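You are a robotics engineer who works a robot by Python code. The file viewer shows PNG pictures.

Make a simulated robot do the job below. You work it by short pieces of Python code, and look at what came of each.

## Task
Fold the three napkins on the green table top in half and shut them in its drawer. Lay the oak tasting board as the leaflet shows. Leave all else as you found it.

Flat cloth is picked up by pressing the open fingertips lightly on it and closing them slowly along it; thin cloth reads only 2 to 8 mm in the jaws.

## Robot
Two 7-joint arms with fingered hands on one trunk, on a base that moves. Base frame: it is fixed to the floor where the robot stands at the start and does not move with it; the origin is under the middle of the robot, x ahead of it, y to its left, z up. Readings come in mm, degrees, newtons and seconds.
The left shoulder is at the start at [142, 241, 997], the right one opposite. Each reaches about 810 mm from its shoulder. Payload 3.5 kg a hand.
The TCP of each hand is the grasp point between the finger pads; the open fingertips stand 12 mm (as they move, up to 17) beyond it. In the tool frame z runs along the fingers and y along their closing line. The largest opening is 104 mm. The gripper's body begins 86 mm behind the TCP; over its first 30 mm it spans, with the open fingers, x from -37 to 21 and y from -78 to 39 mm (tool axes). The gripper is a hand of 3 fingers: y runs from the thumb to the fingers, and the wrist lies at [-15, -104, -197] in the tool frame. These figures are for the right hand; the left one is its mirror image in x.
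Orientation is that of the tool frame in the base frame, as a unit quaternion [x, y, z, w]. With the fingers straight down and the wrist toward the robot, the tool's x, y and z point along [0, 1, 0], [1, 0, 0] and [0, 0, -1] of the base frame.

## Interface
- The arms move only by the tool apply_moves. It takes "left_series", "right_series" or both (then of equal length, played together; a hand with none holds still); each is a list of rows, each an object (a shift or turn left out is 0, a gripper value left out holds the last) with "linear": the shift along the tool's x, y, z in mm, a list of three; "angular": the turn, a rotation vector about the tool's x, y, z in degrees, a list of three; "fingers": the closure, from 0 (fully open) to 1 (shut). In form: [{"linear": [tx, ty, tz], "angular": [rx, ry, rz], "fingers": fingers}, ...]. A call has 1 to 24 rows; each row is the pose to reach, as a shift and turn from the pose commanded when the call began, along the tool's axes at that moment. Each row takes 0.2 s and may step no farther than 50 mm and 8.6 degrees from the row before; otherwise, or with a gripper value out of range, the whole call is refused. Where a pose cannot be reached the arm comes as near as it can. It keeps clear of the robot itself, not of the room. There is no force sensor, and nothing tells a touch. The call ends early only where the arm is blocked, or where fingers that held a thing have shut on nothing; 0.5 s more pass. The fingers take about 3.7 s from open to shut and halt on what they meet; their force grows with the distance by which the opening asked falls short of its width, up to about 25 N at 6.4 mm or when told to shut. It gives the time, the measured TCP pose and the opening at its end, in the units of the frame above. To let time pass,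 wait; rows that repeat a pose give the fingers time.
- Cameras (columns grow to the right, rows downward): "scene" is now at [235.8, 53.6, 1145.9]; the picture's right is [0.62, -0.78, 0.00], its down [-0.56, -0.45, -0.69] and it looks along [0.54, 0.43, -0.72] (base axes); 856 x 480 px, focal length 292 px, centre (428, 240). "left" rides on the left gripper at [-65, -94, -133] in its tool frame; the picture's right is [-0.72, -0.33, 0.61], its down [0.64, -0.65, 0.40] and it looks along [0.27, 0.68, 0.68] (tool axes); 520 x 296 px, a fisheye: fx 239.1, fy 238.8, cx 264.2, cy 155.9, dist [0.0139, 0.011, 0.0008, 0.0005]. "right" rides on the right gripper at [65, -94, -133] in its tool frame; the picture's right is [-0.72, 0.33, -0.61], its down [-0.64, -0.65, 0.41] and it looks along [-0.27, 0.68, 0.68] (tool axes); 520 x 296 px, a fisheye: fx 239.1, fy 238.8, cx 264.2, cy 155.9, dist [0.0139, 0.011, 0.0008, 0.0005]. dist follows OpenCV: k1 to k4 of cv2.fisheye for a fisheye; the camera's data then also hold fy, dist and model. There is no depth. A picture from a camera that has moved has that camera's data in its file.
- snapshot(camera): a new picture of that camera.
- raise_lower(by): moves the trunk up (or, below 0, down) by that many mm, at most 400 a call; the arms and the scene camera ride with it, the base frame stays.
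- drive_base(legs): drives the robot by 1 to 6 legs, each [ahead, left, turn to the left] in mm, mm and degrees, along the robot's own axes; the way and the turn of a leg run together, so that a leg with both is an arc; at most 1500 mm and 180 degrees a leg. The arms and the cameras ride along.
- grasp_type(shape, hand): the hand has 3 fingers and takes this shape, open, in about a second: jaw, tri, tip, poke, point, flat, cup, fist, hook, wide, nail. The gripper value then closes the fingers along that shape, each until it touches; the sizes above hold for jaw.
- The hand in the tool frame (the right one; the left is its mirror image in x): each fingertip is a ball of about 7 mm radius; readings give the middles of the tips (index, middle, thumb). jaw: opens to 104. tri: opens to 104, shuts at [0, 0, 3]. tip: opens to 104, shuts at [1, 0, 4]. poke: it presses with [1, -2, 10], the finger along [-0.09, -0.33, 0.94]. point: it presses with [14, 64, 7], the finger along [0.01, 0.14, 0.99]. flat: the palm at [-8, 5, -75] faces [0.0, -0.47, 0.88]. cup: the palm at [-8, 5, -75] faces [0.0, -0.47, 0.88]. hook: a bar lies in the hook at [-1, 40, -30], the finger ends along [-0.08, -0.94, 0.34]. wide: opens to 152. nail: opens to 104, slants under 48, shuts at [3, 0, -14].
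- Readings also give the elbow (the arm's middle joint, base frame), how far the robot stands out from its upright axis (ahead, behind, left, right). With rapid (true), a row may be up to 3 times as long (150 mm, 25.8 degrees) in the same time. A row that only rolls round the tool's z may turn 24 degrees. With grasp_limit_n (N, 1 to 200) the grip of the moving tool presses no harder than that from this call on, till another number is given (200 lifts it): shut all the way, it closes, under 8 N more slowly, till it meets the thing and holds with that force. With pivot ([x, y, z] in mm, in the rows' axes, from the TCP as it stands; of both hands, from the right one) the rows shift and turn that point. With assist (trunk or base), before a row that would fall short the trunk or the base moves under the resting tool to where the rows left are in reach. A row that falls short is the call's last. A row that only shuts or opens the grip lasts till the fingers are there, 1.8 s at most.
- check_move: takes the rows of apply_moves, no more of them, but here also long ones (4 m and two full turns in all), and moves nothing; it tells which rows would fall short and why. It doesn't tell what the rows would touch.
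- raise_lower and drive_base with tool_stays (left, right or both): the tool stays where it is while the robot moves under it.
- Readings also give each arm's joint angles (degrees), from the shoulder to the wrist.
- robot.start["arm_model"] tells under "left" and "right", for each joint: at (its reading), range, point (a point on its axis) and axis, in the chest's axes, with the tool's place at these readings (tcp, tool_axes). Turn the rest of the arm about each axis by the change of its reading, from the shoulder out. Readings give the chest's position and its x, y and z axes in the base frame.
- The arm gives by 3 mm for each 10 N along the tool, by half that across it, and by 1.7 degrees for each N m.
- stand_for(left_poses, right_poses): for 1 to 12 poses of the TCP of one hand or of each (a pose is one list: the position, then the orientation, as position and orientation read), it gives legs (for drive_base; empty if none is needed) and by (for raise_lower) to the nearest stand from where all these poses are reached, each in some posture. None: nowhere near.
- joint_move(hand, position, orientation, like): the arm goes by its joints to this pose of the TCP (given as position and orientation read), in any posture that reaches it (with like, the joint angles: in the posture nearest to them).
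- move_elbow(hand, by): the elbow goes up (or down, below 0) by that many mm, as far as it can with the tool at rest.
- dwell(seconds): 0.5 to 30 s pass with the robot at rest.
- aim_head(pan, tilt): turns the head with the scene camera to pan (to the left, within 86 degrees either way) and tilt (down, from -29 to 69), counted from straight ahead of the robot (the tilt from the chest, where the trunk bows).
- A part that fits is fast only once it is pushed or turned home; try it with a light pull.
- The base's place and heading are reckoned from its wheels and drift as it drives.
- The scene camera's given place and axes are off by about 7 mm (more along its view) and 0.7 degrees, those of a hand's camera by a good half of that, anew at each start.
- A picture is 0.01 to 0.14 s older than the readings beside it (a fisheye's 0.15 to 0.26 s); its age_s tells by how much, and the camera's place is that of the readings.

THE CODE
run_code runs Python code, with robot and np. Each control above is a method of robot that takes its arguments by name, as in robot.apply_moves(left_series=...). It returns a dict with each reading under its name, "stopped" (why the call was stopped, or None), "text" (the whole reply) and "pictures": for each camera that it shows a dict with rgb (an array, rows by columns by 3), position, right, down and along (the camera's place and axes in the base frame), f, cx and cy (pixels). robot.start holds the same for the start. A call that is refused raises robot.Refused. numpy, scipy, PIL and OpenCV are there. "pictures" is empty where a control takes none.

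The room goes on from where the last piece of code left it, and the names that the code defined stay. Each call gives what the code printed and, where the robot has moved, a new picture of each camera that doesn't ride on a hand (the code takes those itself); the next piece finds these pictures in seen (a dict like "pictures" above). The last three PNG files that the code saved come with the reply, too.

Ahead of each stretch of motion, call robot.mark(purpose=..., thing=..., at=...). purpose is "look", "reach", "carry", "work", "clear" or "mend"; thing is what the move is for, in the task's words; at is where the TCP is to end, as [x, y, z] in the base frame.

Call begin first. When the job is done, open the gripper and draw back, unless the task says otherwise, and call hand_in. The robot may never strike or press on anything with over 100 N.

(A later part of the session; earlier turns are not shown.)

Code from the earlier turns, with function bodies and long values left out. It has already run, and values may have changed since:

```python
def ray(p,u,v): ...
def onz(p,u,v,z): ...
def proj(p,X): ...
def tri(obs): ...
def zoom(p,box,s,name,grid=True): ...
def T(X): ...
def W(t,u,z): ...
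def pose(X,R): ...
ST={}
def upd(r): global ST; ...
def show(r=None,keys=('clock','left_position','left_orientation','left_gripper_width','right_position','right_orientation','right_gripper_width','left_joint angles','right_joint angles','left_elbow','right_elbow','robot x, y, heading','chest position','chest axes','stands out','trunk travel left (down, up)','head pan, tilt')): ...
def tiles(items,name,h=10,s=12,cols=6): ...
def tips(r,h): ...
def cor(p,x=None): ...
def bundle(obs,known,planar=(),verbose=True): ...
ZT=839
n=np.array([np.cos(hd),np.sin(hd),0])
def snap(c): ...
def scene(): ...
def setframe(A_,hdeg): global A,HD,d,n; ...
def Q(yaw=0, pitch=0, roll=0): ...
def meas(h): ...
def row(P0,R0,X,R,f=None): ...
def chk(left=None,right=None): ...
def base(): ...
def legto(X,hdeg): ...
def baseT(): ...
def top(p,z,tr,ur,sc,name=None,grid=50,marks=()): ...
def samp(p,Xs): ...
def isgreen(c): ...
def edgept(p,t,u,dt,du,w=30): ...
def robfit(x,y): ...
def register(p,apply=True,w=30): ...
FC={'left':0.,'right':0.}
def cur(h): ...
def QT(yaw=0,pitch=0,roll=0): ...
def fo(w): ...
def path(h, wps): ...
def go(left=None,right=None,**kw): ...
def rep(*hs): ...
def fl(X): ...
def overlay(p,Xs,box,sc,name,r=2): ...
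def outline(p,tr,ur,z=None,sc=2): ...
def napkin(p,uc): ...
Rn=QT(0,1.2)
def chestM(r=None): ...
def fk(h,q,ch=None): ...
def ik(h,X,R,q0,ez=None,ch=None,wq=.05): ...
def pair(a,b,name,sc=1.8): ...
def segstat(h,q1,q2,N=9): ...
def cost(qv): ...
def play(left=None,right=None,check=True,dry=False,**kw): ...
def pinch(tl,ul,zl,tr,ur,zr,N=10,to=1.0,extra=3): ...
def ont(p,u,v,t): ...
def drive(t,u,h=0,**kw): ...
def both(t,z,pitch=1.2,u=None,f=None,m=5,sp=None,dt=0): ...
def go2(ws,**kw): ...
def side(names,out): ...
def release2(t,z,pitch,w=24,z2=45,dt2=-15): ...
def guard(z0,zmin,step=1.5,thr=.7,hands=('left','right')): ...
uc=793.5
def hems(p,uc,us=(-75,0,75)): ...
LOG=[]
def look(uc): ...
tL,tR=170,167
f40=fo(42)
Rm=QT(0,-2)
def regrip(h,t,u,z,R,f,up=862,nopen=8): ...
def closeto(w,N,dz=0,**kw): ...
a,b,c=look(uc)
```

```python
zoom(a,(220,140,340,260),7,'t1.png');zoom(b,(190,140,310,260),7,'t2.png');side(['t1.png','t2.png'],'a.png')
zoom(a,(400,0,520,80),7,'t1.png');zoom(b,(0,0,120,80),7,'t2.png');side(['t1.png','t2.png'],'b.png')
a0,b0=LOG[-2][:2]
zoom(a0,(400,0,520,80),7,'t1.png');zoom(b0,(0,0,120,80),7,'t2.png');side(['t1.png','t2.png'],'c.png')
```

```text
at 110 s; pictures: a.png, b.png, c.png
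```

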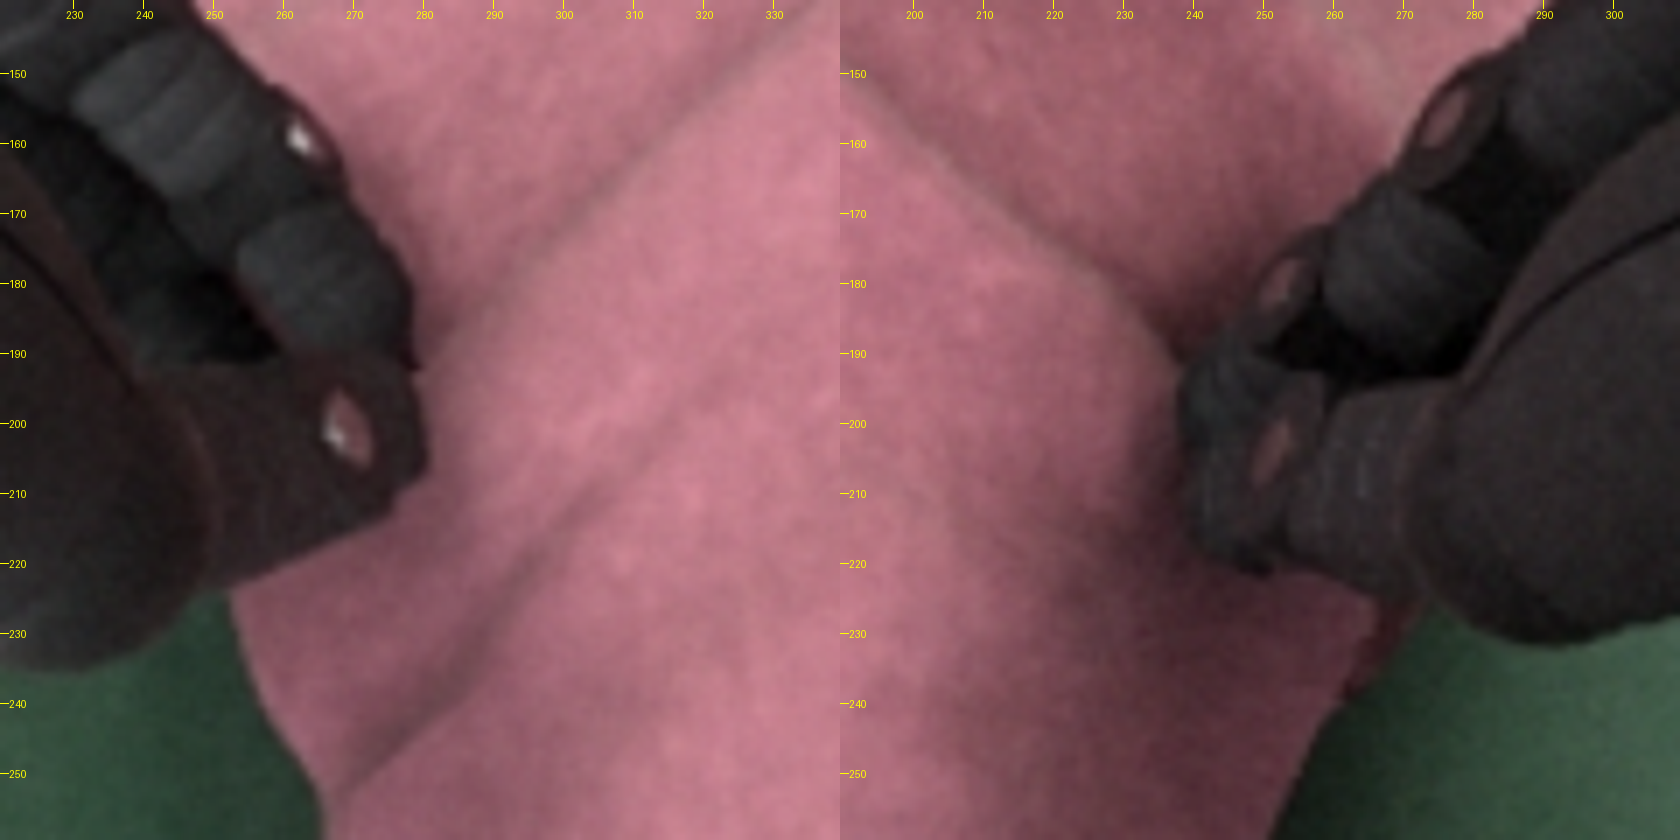

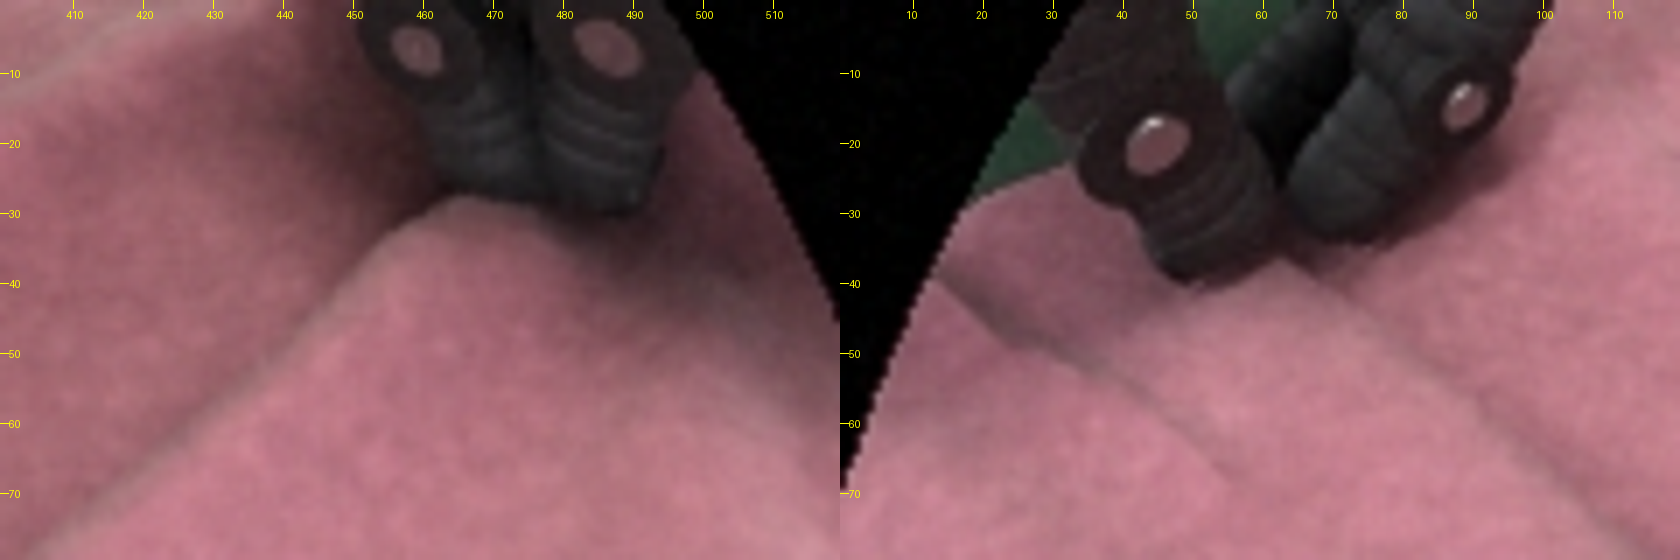

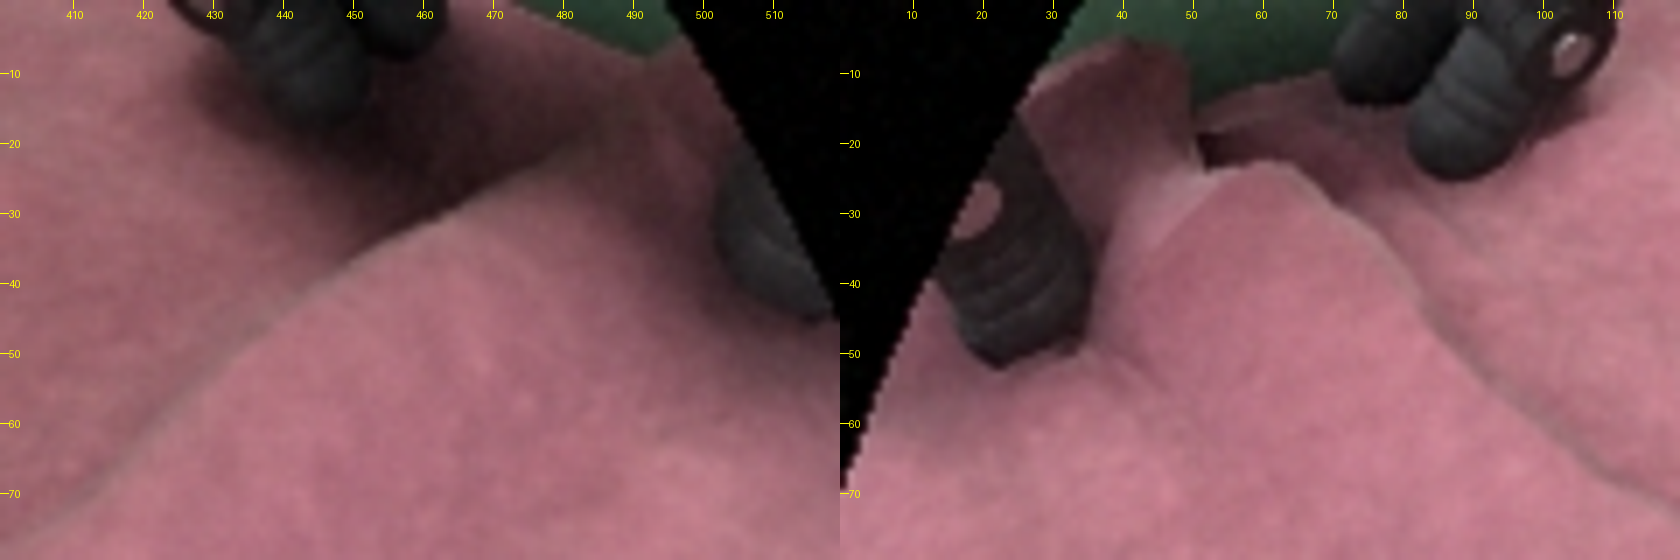

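```python
Xl,Rl=cur('left');Xr,Rr=cur('right')
try:
    go(left=[(Xl,Rl,1.0,3),(Xl+[0,0,32]-n*4,Rl,1.0,7)],right=[(Xr+[0,0,12],Rr,fo(14),3),(Xr+[0,0,30]-n*3,Rr,fo(50),7)],check=False)
except Exception as e: print('EXC',e)
a,b,c=look(uc);pair(a,b,'a.png');top(c,ZT+1.5,(-20,340),(610,980),2.5,'b.png')
```

```text
left T [165.  898.5 883.7] w 0.0 err [-1.  0.  0.] [-0.   0.  -0.3] q [72.5, 16.7, -68.9, 66.7, 36.7, -68.4, 50.6] elb [-145.2 1095.3 1087. ] tips [[-6.2, 5.3, 5.1], [10.9, 2.1, 3.5], [0.8, -4.3, 3.3]]
right T [164.1 688.9 881.6] w 48.2 err [0.1 0.4 0.1] [-0.1  0.1 -0.3] q [71.3, 15.2, -66.6, 65.4, 35.6, -67.8, 47.7] elb [-152.9  499.3 1082. ] tips [[5.8, 32.2, 4.4], [-10.7, 32.5, 4.1], [-0.8, -31.7, 3.2]]
t 113.0 chest z 1204.8
hems [(np.float64(71.0), np.float64(280.5)), (np.float64(63.5), np.float64(291.0)), (np.float64(64.0), np.float64(286.0))]
at 113 s; pictures: scene, a.png, b.png
```

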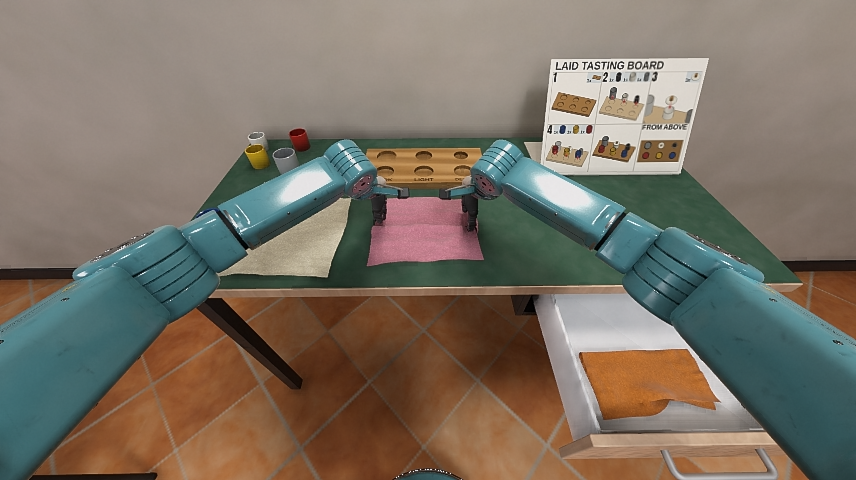

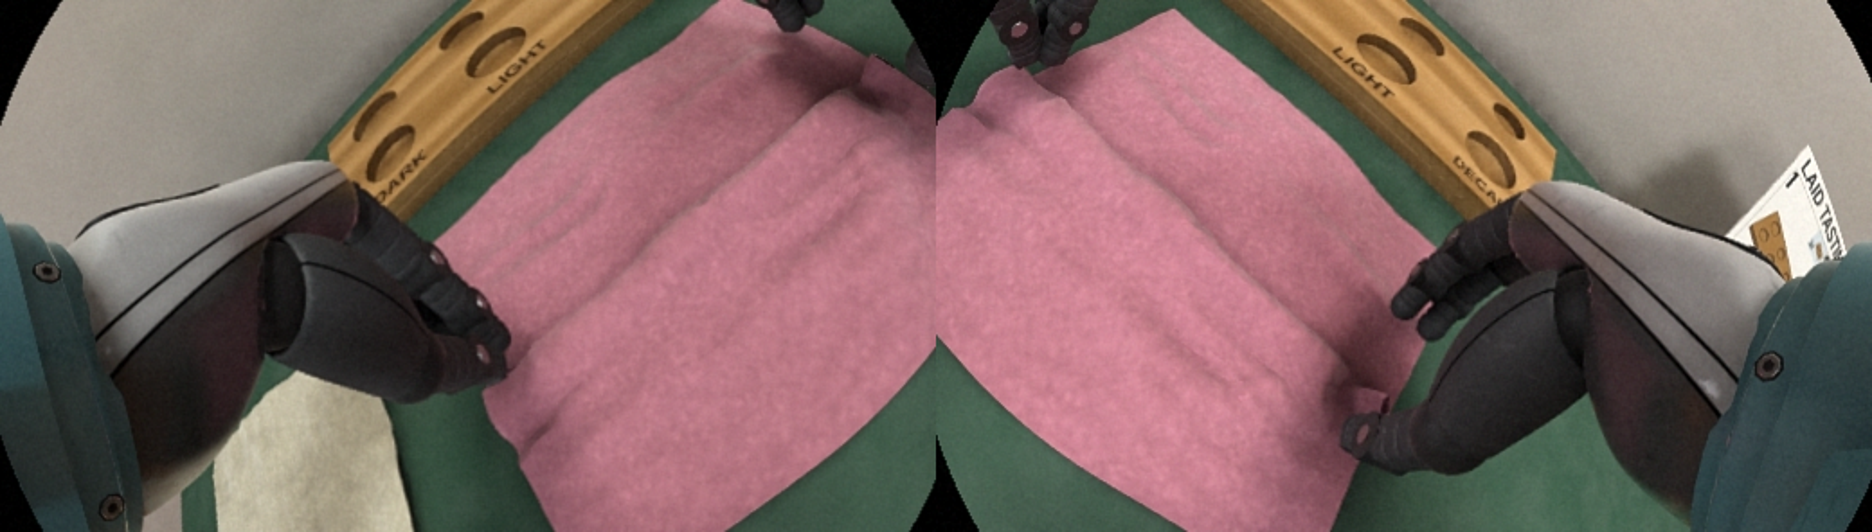

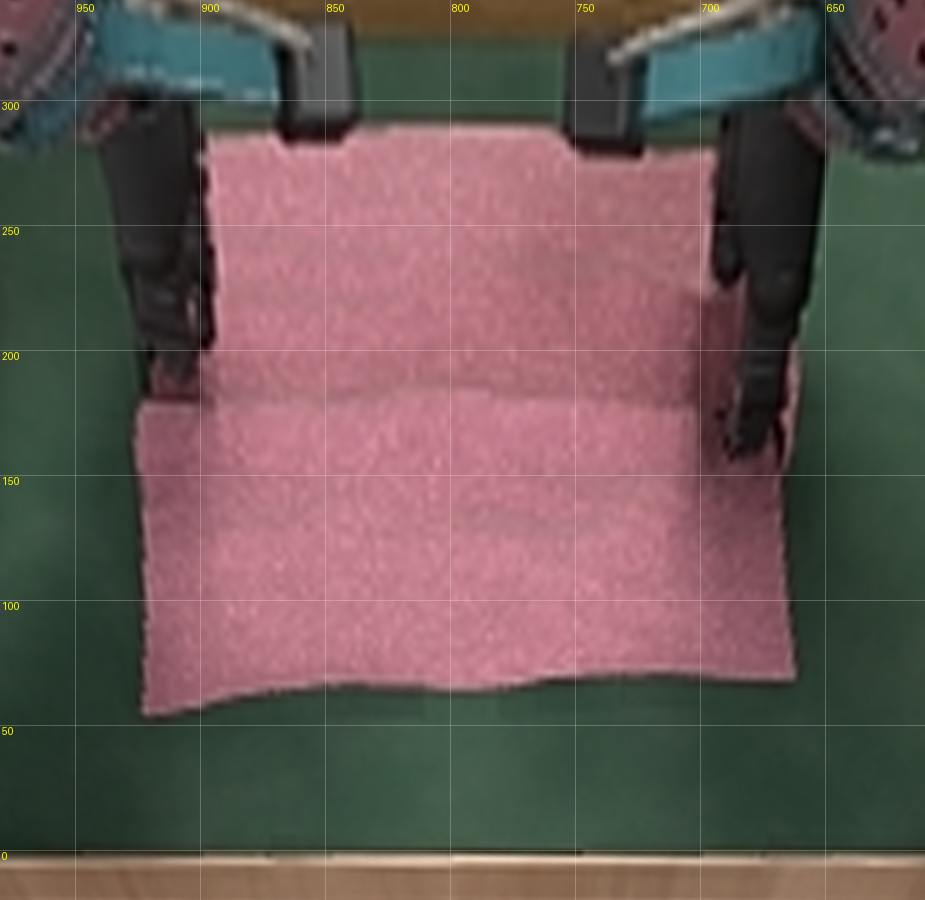

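```python
tL,tR=172,174;f56=fo(58);Rz=QT(0,-0.3)
FC['left']=1.0
go(left=[(W(tL,uc+103,880),Rz,f56,9),(W(tL,uc+103,862),Rz,f56,3),(W(tL,uc+103,849.8),Rz,f56,3)],right=[(W(tR,uc-102,880),Rz,f56,9),(W(tR,uc-102,862),Rz,f56,3),(W(tR,uc-102,849.6),Rz,f56,3)],check=False)
a,b,c=look(uc);pair(a,b,'a.png')
closeto(0,1,grasp_limit_n=15)
print(ST['left_gripper_width'],ST['right_gripper_width'])
a,b,c=look(uc);pair(a,b,'b.png')
```

```text
left T [171.5 895.8 852.4] w 57.2 err [-0.5 -0.7  2.6] [-0.3 -0.  -0.3] q [69.8, 14.8, -69.7, 62.2, 32.7, -62.6, 51.4] elb [-150.1 1084.4 1073. ] tips [[-6.4, 36.0, 3.3], [11.0, 34.4, 3.4], [-0.1, -37.7, 2.6]]
right T [174.3 691.7 852. ] w 56.7 err [0.3 0.2 2.4] [-0.2 -0.1 -0.2] q [69.2, 12.5, -67.2, 59.0, 32.3, -61.6, 47.6] elb [-155.5  512.9 1071. ] tips [[6.4, 34.9, 4.3], [-11.6, 36.5, 4.3], [-0.3, -37.6, 3.2]]
t 116.8 chest z 1205.0
hems [(np.float64(71.0), np.float64(281.5)), (np.float64(63.5), np.float64(291.5)), (np.float64(64.0), np.float64(288.0))]
left T [172.  895.7 851.1] w 14.4 err [ 0.  -0.8  1.3] [-0.1 -0.1 -0.3] q [69.8, 14.7, -69.7, 62.0, 32.9, -62.5, 51.3] elb [-150.1 1084.4 1073. ] tips [[-6.2, 21.0, 1.6], [10.2, 12.5, 2.5], [-1.8, 10.0, -3.6]]
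right T [174.6 692.3 851.3] w 8.8 err [0.6 0.8 1.7] [ 0.   0.1 -0.3] q [69.3, 12.4, -67.2, 58.9, 32.5, -61.6, 47.4] elb [-155.2  513.9 1071. ] tips [[5.2, 15.9, 1.7], [-11.6, 2.6, 2.9], [1.7, -2.2, -0.2]]
t 120.1 chest z 1204.8
14.4 8.8
hems [(np.float64(98.0), np.float64(245.0)), (np.float64(92.5), np.float64(283.0)), (np.float64(95.0), np.float64(275.5))]
at 121 s; pictures: scene, a.png, b.png
```

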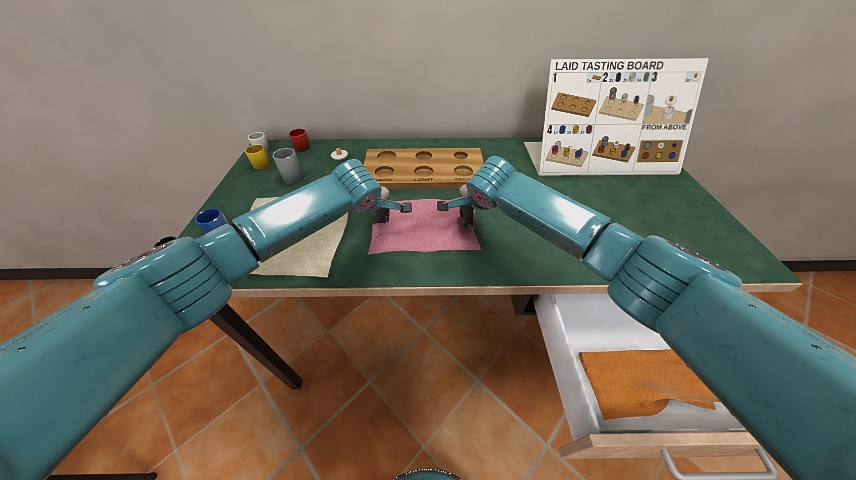

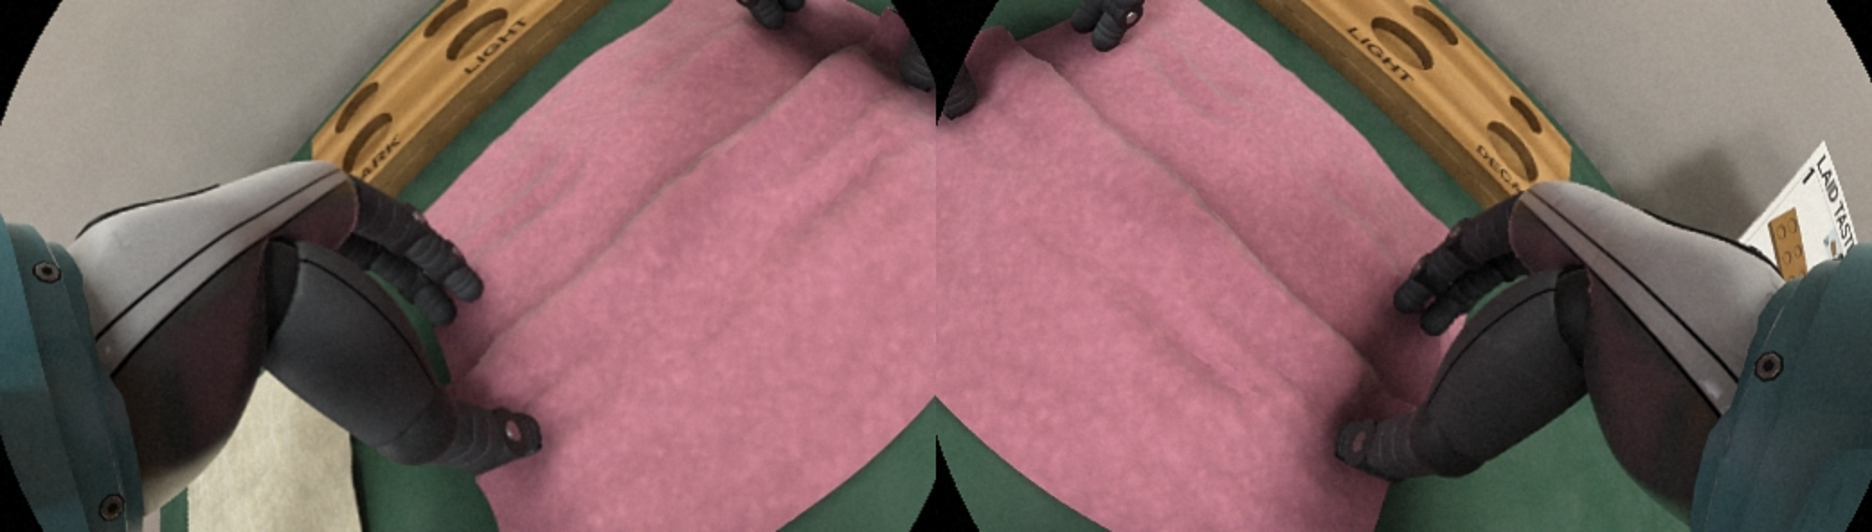

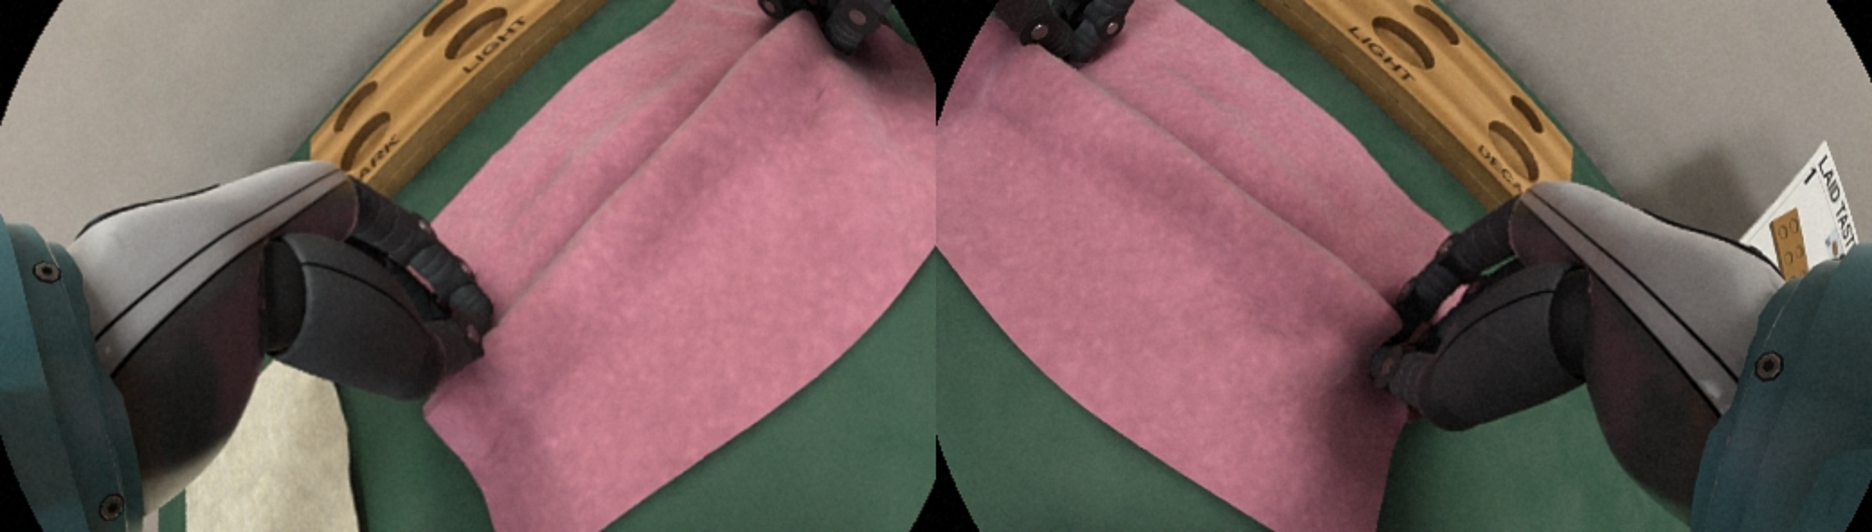

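```python
zoom(a,(400,0,520,80),7,'t1.png');zoom(b,(0,0,120,80),7,'t2.png');side(['t1.png','t2.png'],'a.png')
Xl,Rl=cur('left');Xr,Rr=cur('right')
try:
    go(left=[(Xl+[0,0,2.5],Rl,1.0,3),(Xl+[0,0,25],Rl,1.0,5)],right=[(Xr+[0,0,2.5],Rr,1.0,3),(Xr+[0,0,25],Rr,1.0,5)],check=False)
except Exception as e: print('EXC',e);rep()
a,b,c=look(uc);pair(a,b,'b.png');top(c,ZT+1.5,(-20,340),(610,980),2.5,'c.png')
```

```text
STOPPED stopped in row 6 (left hand): the held thing left the tool; the commanded pose is now the measured one
clock: 122.3
left_position: [509.7, 937.3, 866.5]
left_orientation: [0.574, 0.819, -0.003, -0.001]
left_gripper_width: 0.0
left_shape: jaw
left_fingertips: [[-6.6, 9.4, 3.9], [12.0, 0.9, 5.0], [-0.1, -1.7, 3.9]]
left_joint angles: [70.8, 15.4, -68.9, 64.1, 33.8, -65.0, 51.0]
left_elbow: [145.0, 1011.0, 1078.0]
right_position: [580.9, 746.2, 865.9]
right_orientation: [0.575, 0.818, -0.002, -0.003]
right_gripper_width: 5.0
right_shape: jaw
right_fingertips: [[5.0, 15.5, 2.5], [-9.2, 0.7, 4.1], [2.7, -2.0, 1.0]]
right_joint angles: [70.1, 13.2, -66.5, 61.1, 33.1, -64.0, 47.3]
right_elbow: [334.0, 464.0, 1075.0]
left joints allow a turn about the tool's z of: [60.0, -50.0]
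right joints allow a turn about the tool's z of: [50.0, -60.0]
trunk travel left (down, up): [-299.0, 455.0]
robot x, y, heading: [-78.8, 622.3, 19.1]
stands out: [710.0, 240.0, 370.0, 360.0]
chest position: [-34.5, 637.8, 1204.8]
chest axes: [[0.9378, 0.3226, -0.1282], [-0.3253, 0.9456, 0.0], [0.1212, 0.0417, 0.9918]]
head pan, tilt: [0.0, 48.0]
stopped in row 6 (left hand): the held thing left the tool; the commanded pose is now the measured one
EXC stopped
left T [170.9 895.8 866.5] w 0.0  q [70.8, 15.4, -68.9, 64.1, 33.8, -65.0, 51.0] elb [-147.8 1087.8 1078. ] tips [[-6.6, 9.4, 3.9], [12.0, 0.9, 5.0], [-0.1, -1.7, 3.9]]
right T [173.7 691.9 865.9] w 5.0  q [70.1, 13.2, -66.5, 61.1, 33.1, -64.0, 47.3] elb [-153.7  509.1 1075. ] tips [[5.0, 15.5, 2.5], [-9.2, 0.7, 4.1], [2.7, -2.0, 1.0]]
t 122.3 chest z 1204.8
hems [(np.float64(98.0), np.float64(268.5)), (np.float64(93.0), np.float64(282.5)), (np.float64(96.0), np.float64(267.0))]
at 123 s; pictures: scene, a.png, b.png, c.png
```

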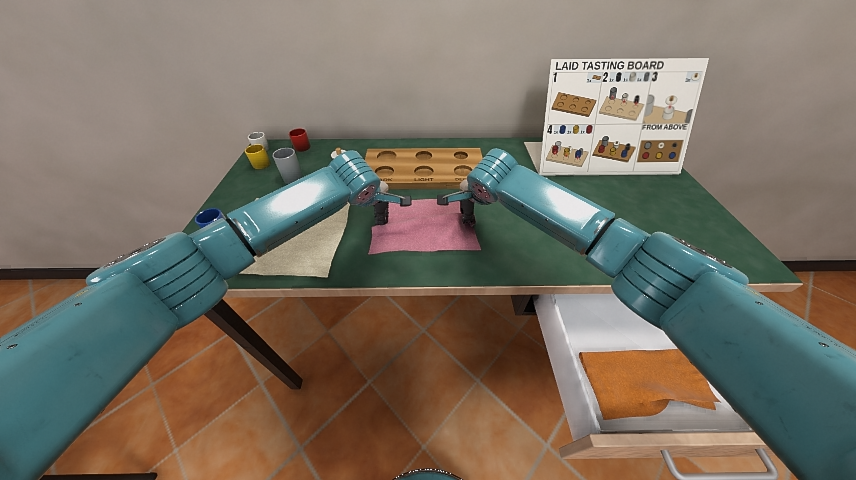

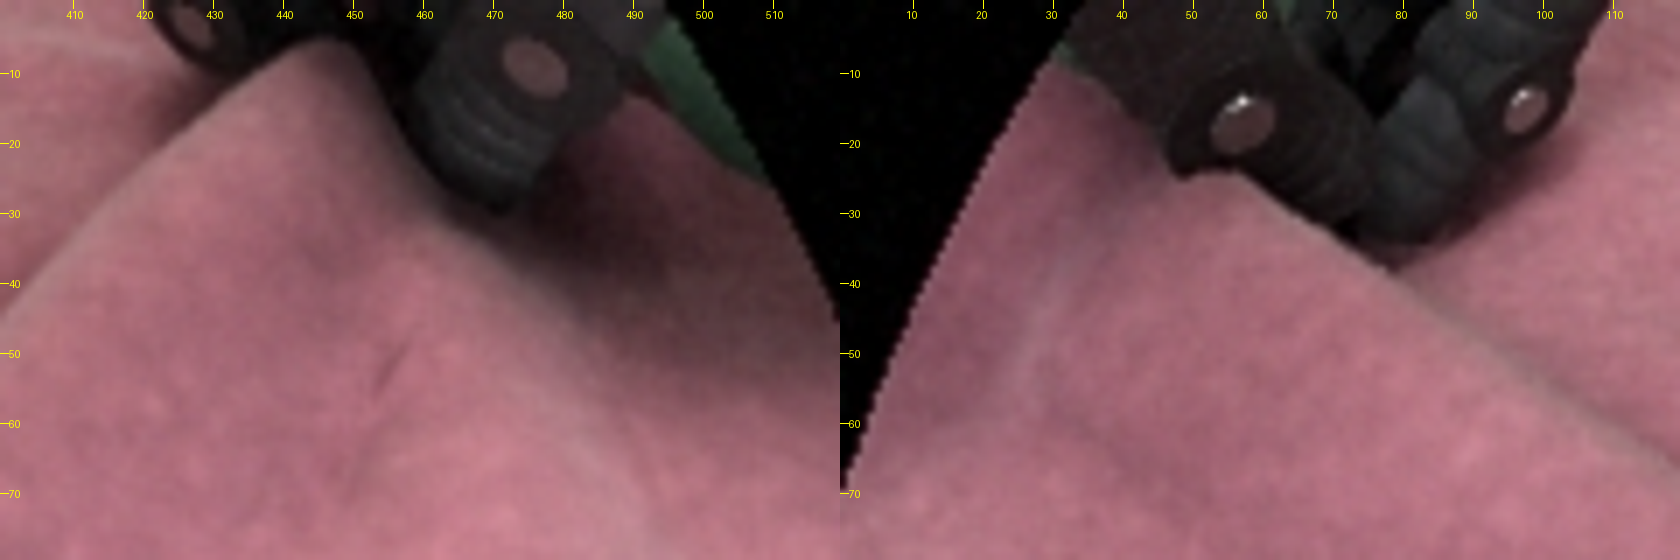

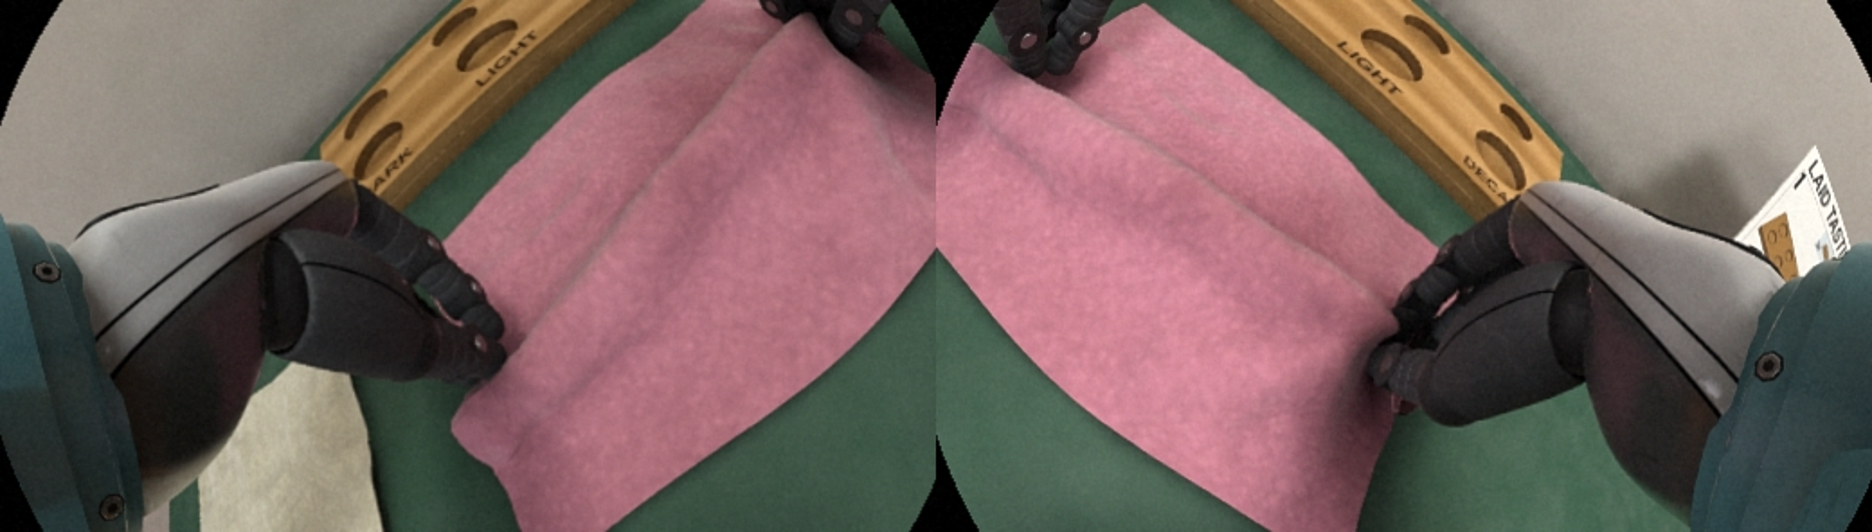

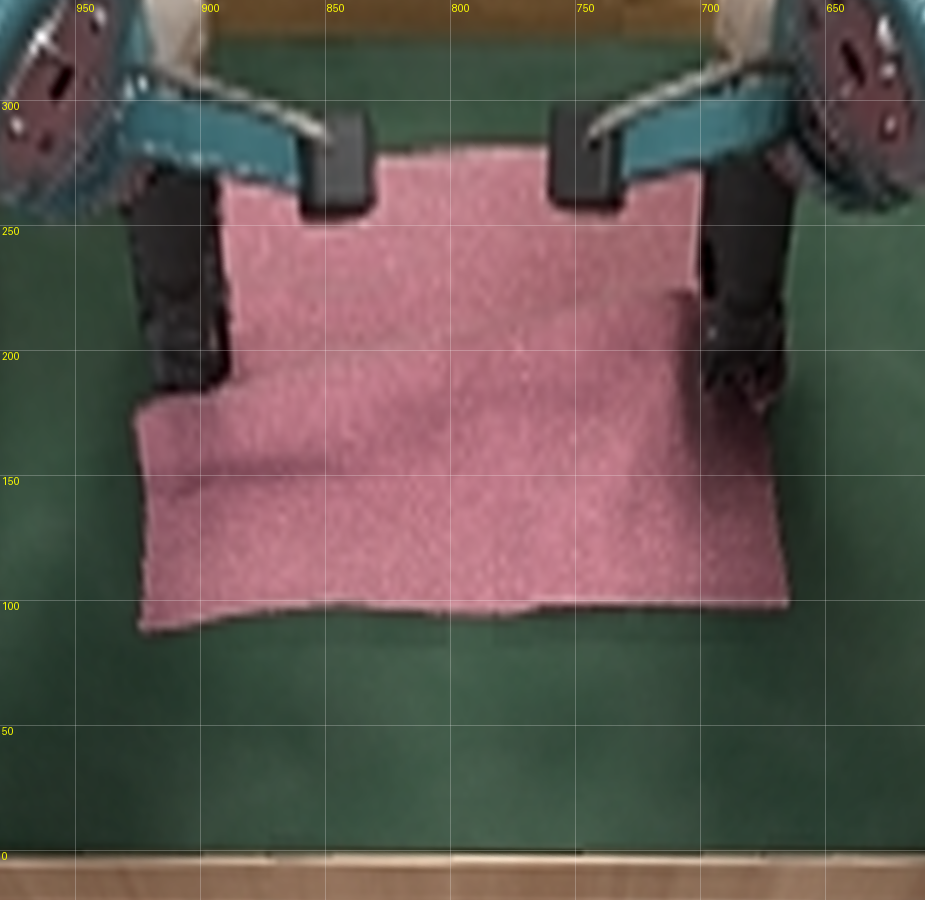

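```python
zoom(a,(220,140,400,296),5,'t1.png');zoom(b,(0,0,170,156),5,'t2.png');side(['t1.png','t2.png'],'a.png')
zoom(c,(360,190,490,260),12,'b.png')
for nm,o in dict(crestL=[(a,251,236),(c,371.5,225.5)],baseL=[(a,274,259),(c,373,237)]).items():
    X,e=tri(o);print(nm,T(X),e)
print(T(onz(b,116,2,ZT+1.5)))
```

```text
crestL [151.8 918.9 867. ] [array([-0.9, -0.3]), array([0.1, 0.2])]
baseL [133.9 917.3 848.7] [array([2.1, 0.2]), array([-0.4, -0.5])]
[266.4 926.2 840.5]
at 123 s; pictures: a.png, b.png
```

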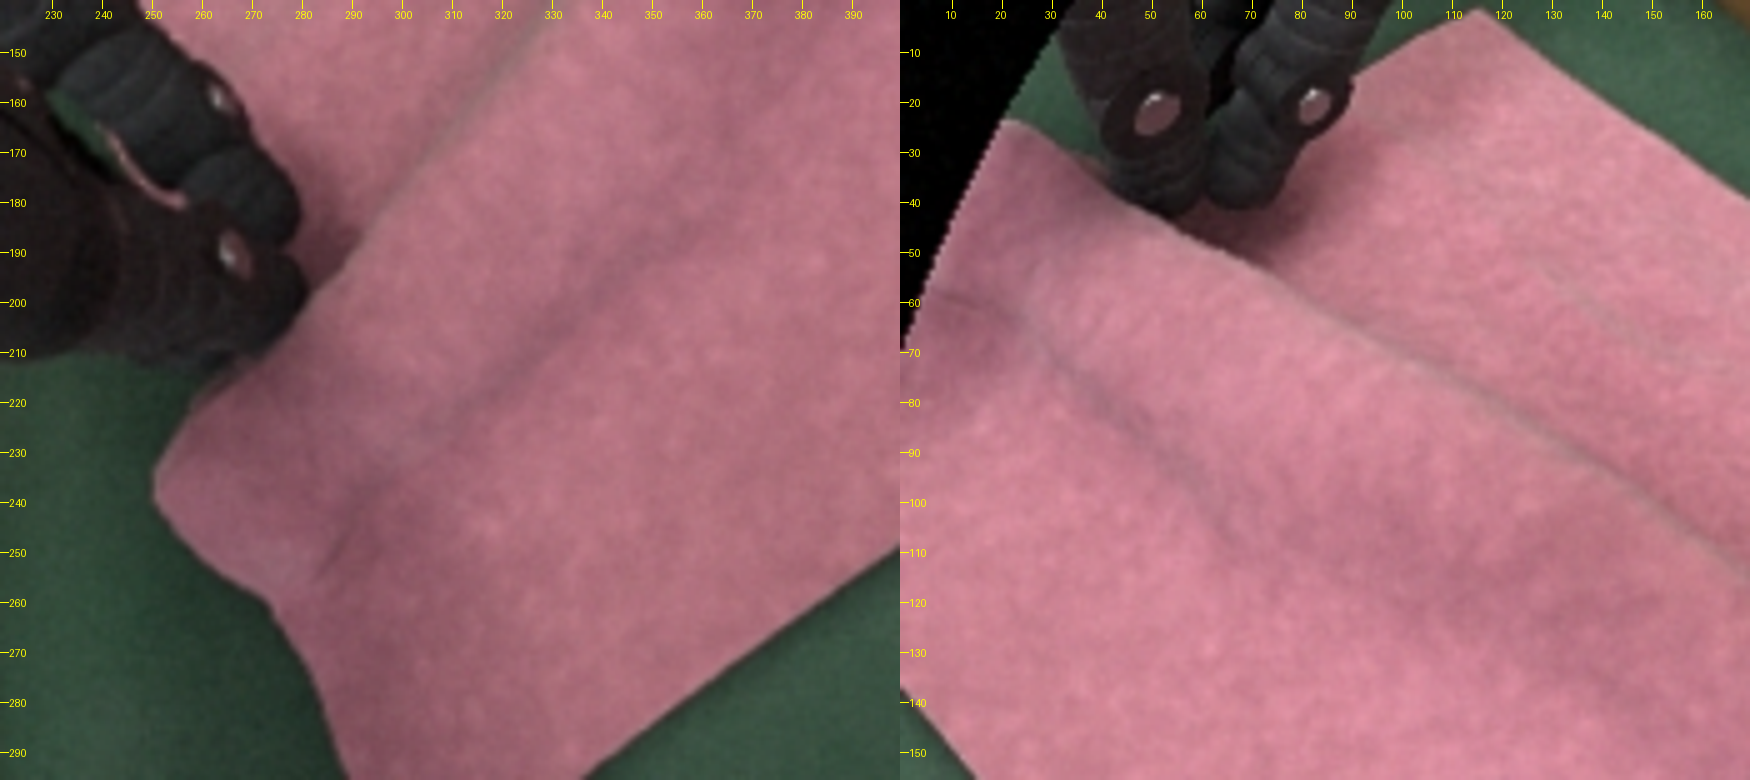

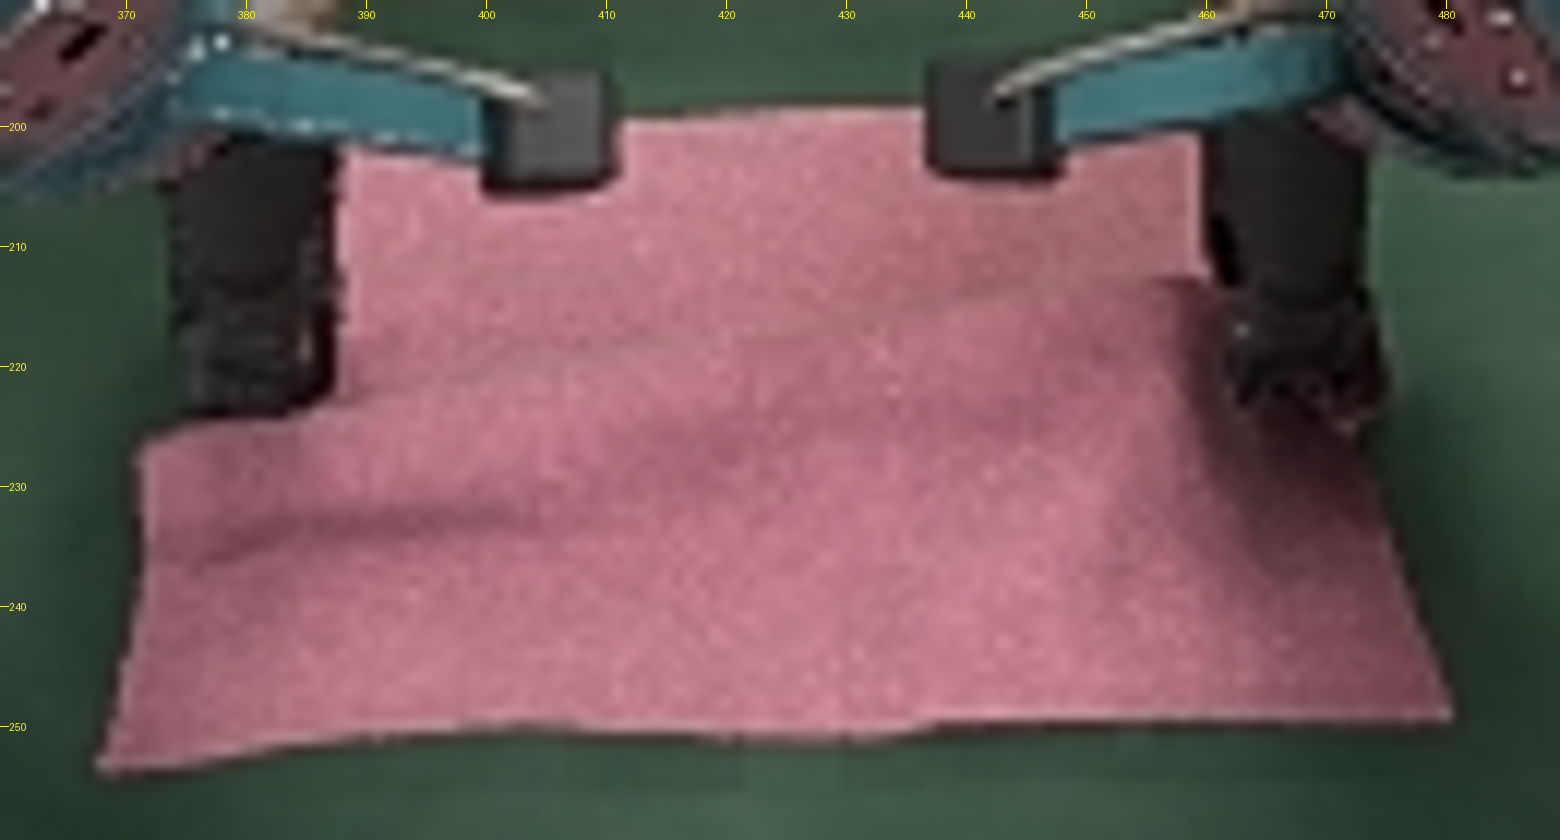

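```python
FC['left']=1.0;FC['right']=1.0;ul=uc+100
go(left=[(W(170,ul,884),Rz,fo(18),3),(W(157,ul,886),Rz,fo(66),9),(W(157,ul,853.0),Rz,fo(66),5)],check=False)
a,b,c=look(uc);pair(a,b,'a.png')
go(left=[(W(178,ul,853.0),Rz,fo(30),8)],check=False)
a,b,c=look(uc);pair(a,b,'b.png');top(c,ZT+1.5,(-20,340),(610,980),2.5,'c.png')
```

```text
left T [157.3 893.7 853.1] w 67.0 err [0.3 0.2 0.1] [ 0.2 -0.1  0.3] q [68.2, 16.6, -68.8, 67.7, 31.6, -65.5, 52.7] elb [-155.  1094.6 1067. ] tips [[-5.1, 40.2, 3.7], [11.2, 38.9, 4.0], [-0.5, -41.4, 3.8]]
t 130.0 chest z 1204.9
hems [(np.float64(98.0), np.float64(302.5)), (np.float64(93.0), np.float64(282.5)), (np.float64(96.0), np.float64(275.0))]
left T [177.4 893.  853.1] w 31.0 err [-0.6 -0.5  0.1] [ 0.1 -0.   0.3] q [69.9, 13.2, -68.1, 59.4, 32.9, -62.2, 48.9] elb [-148.7 1076.4 1073. ] tips [[-6.6, 22.1, 4.3], [11.4, 22.8, 3.7], [-0.1, -22.8, 2.8]]
t 132.2 chest z 1204.8
hems [(np.float64(100.5), np.float64(302.5)), (np.float64(103.0), np.float64(283.5)), (np.float64(117.5), np.float64(254.0))]
at 132 s; pictures: scene, a.png, b.png, c.png
```

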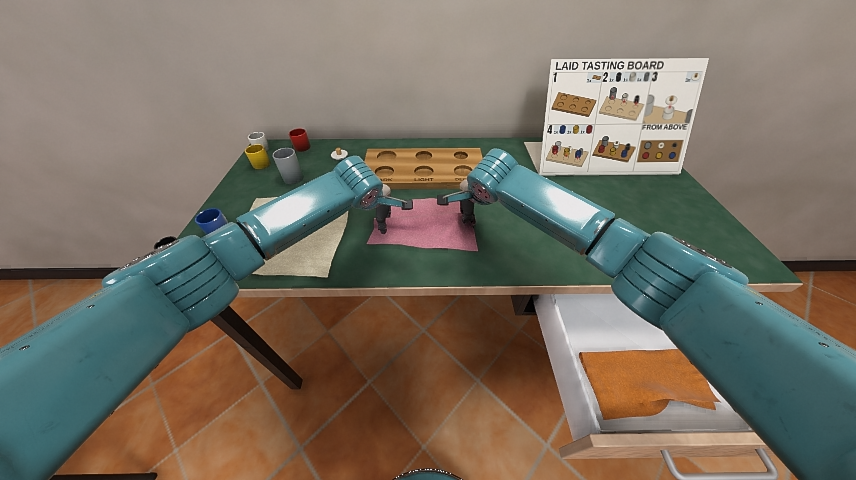

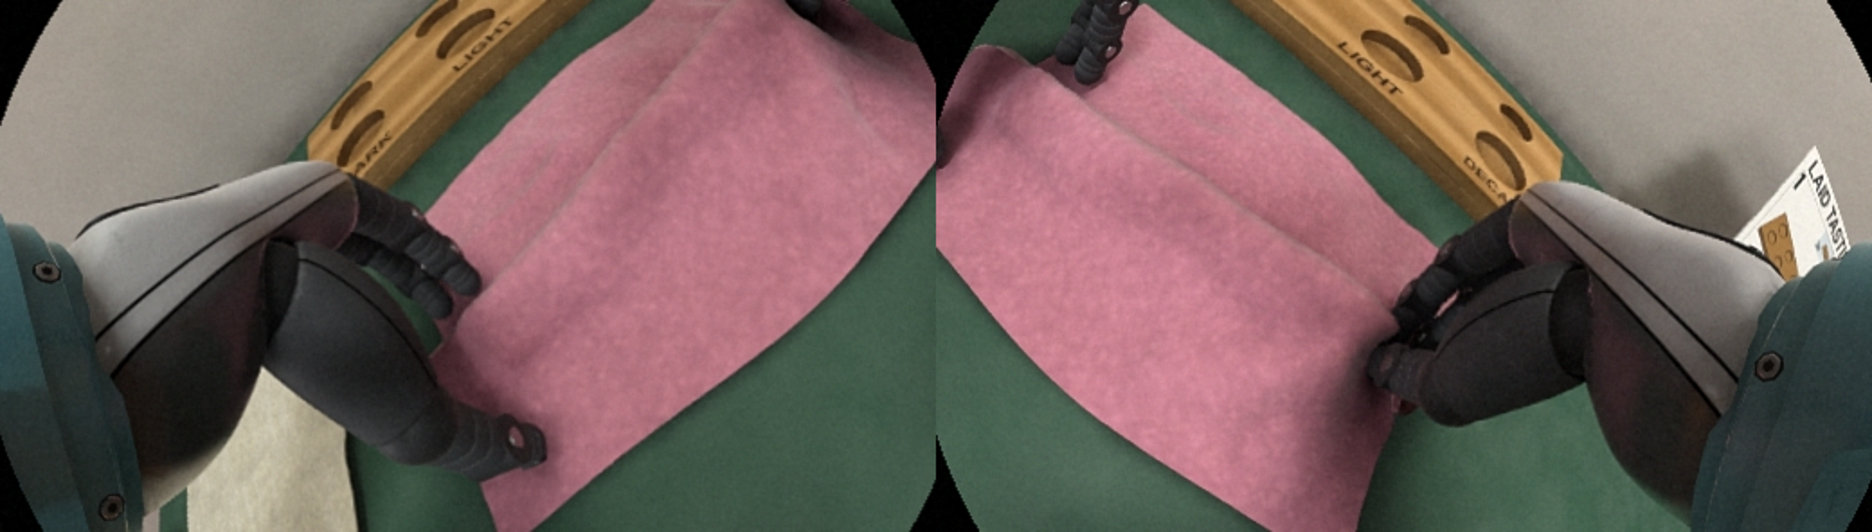

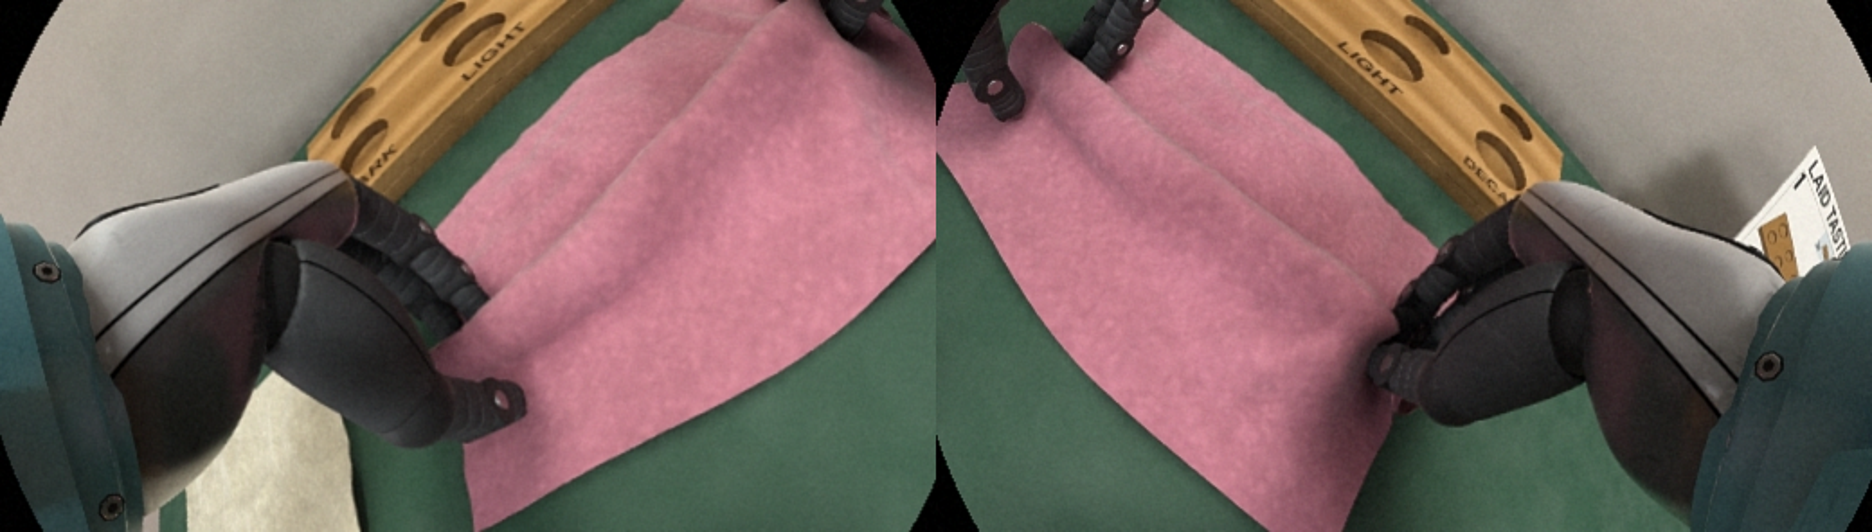

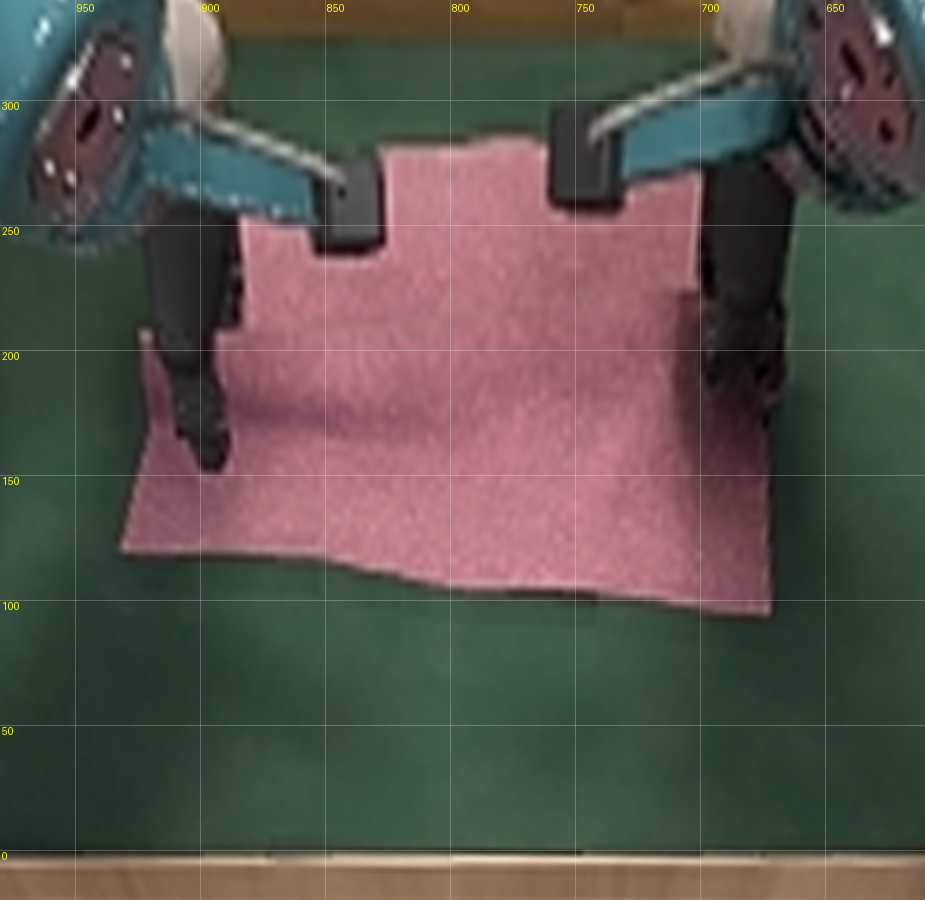

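```python
zoom(a,(200,130,400,296),4.5,'t1.png');zoom(b,(0,0,190,166),4.5,'t2.png');side(['t1.png','t2.png'],'a.png')
zoom(c,(360,190,490,260),12,'b.png')
uv=proj(c,W(208,922,ZT+1.5));print(uv)
X,e=tri([(b,52,13),(c,*uv)]);print(T(X),e)
```

```text
[374.5 217.5]
[178.7 914.9 867.1] [array([ 0.5, -1. ]), array([0.1, 0.4])]
at 132 s; pictures: a.png, b.png
```

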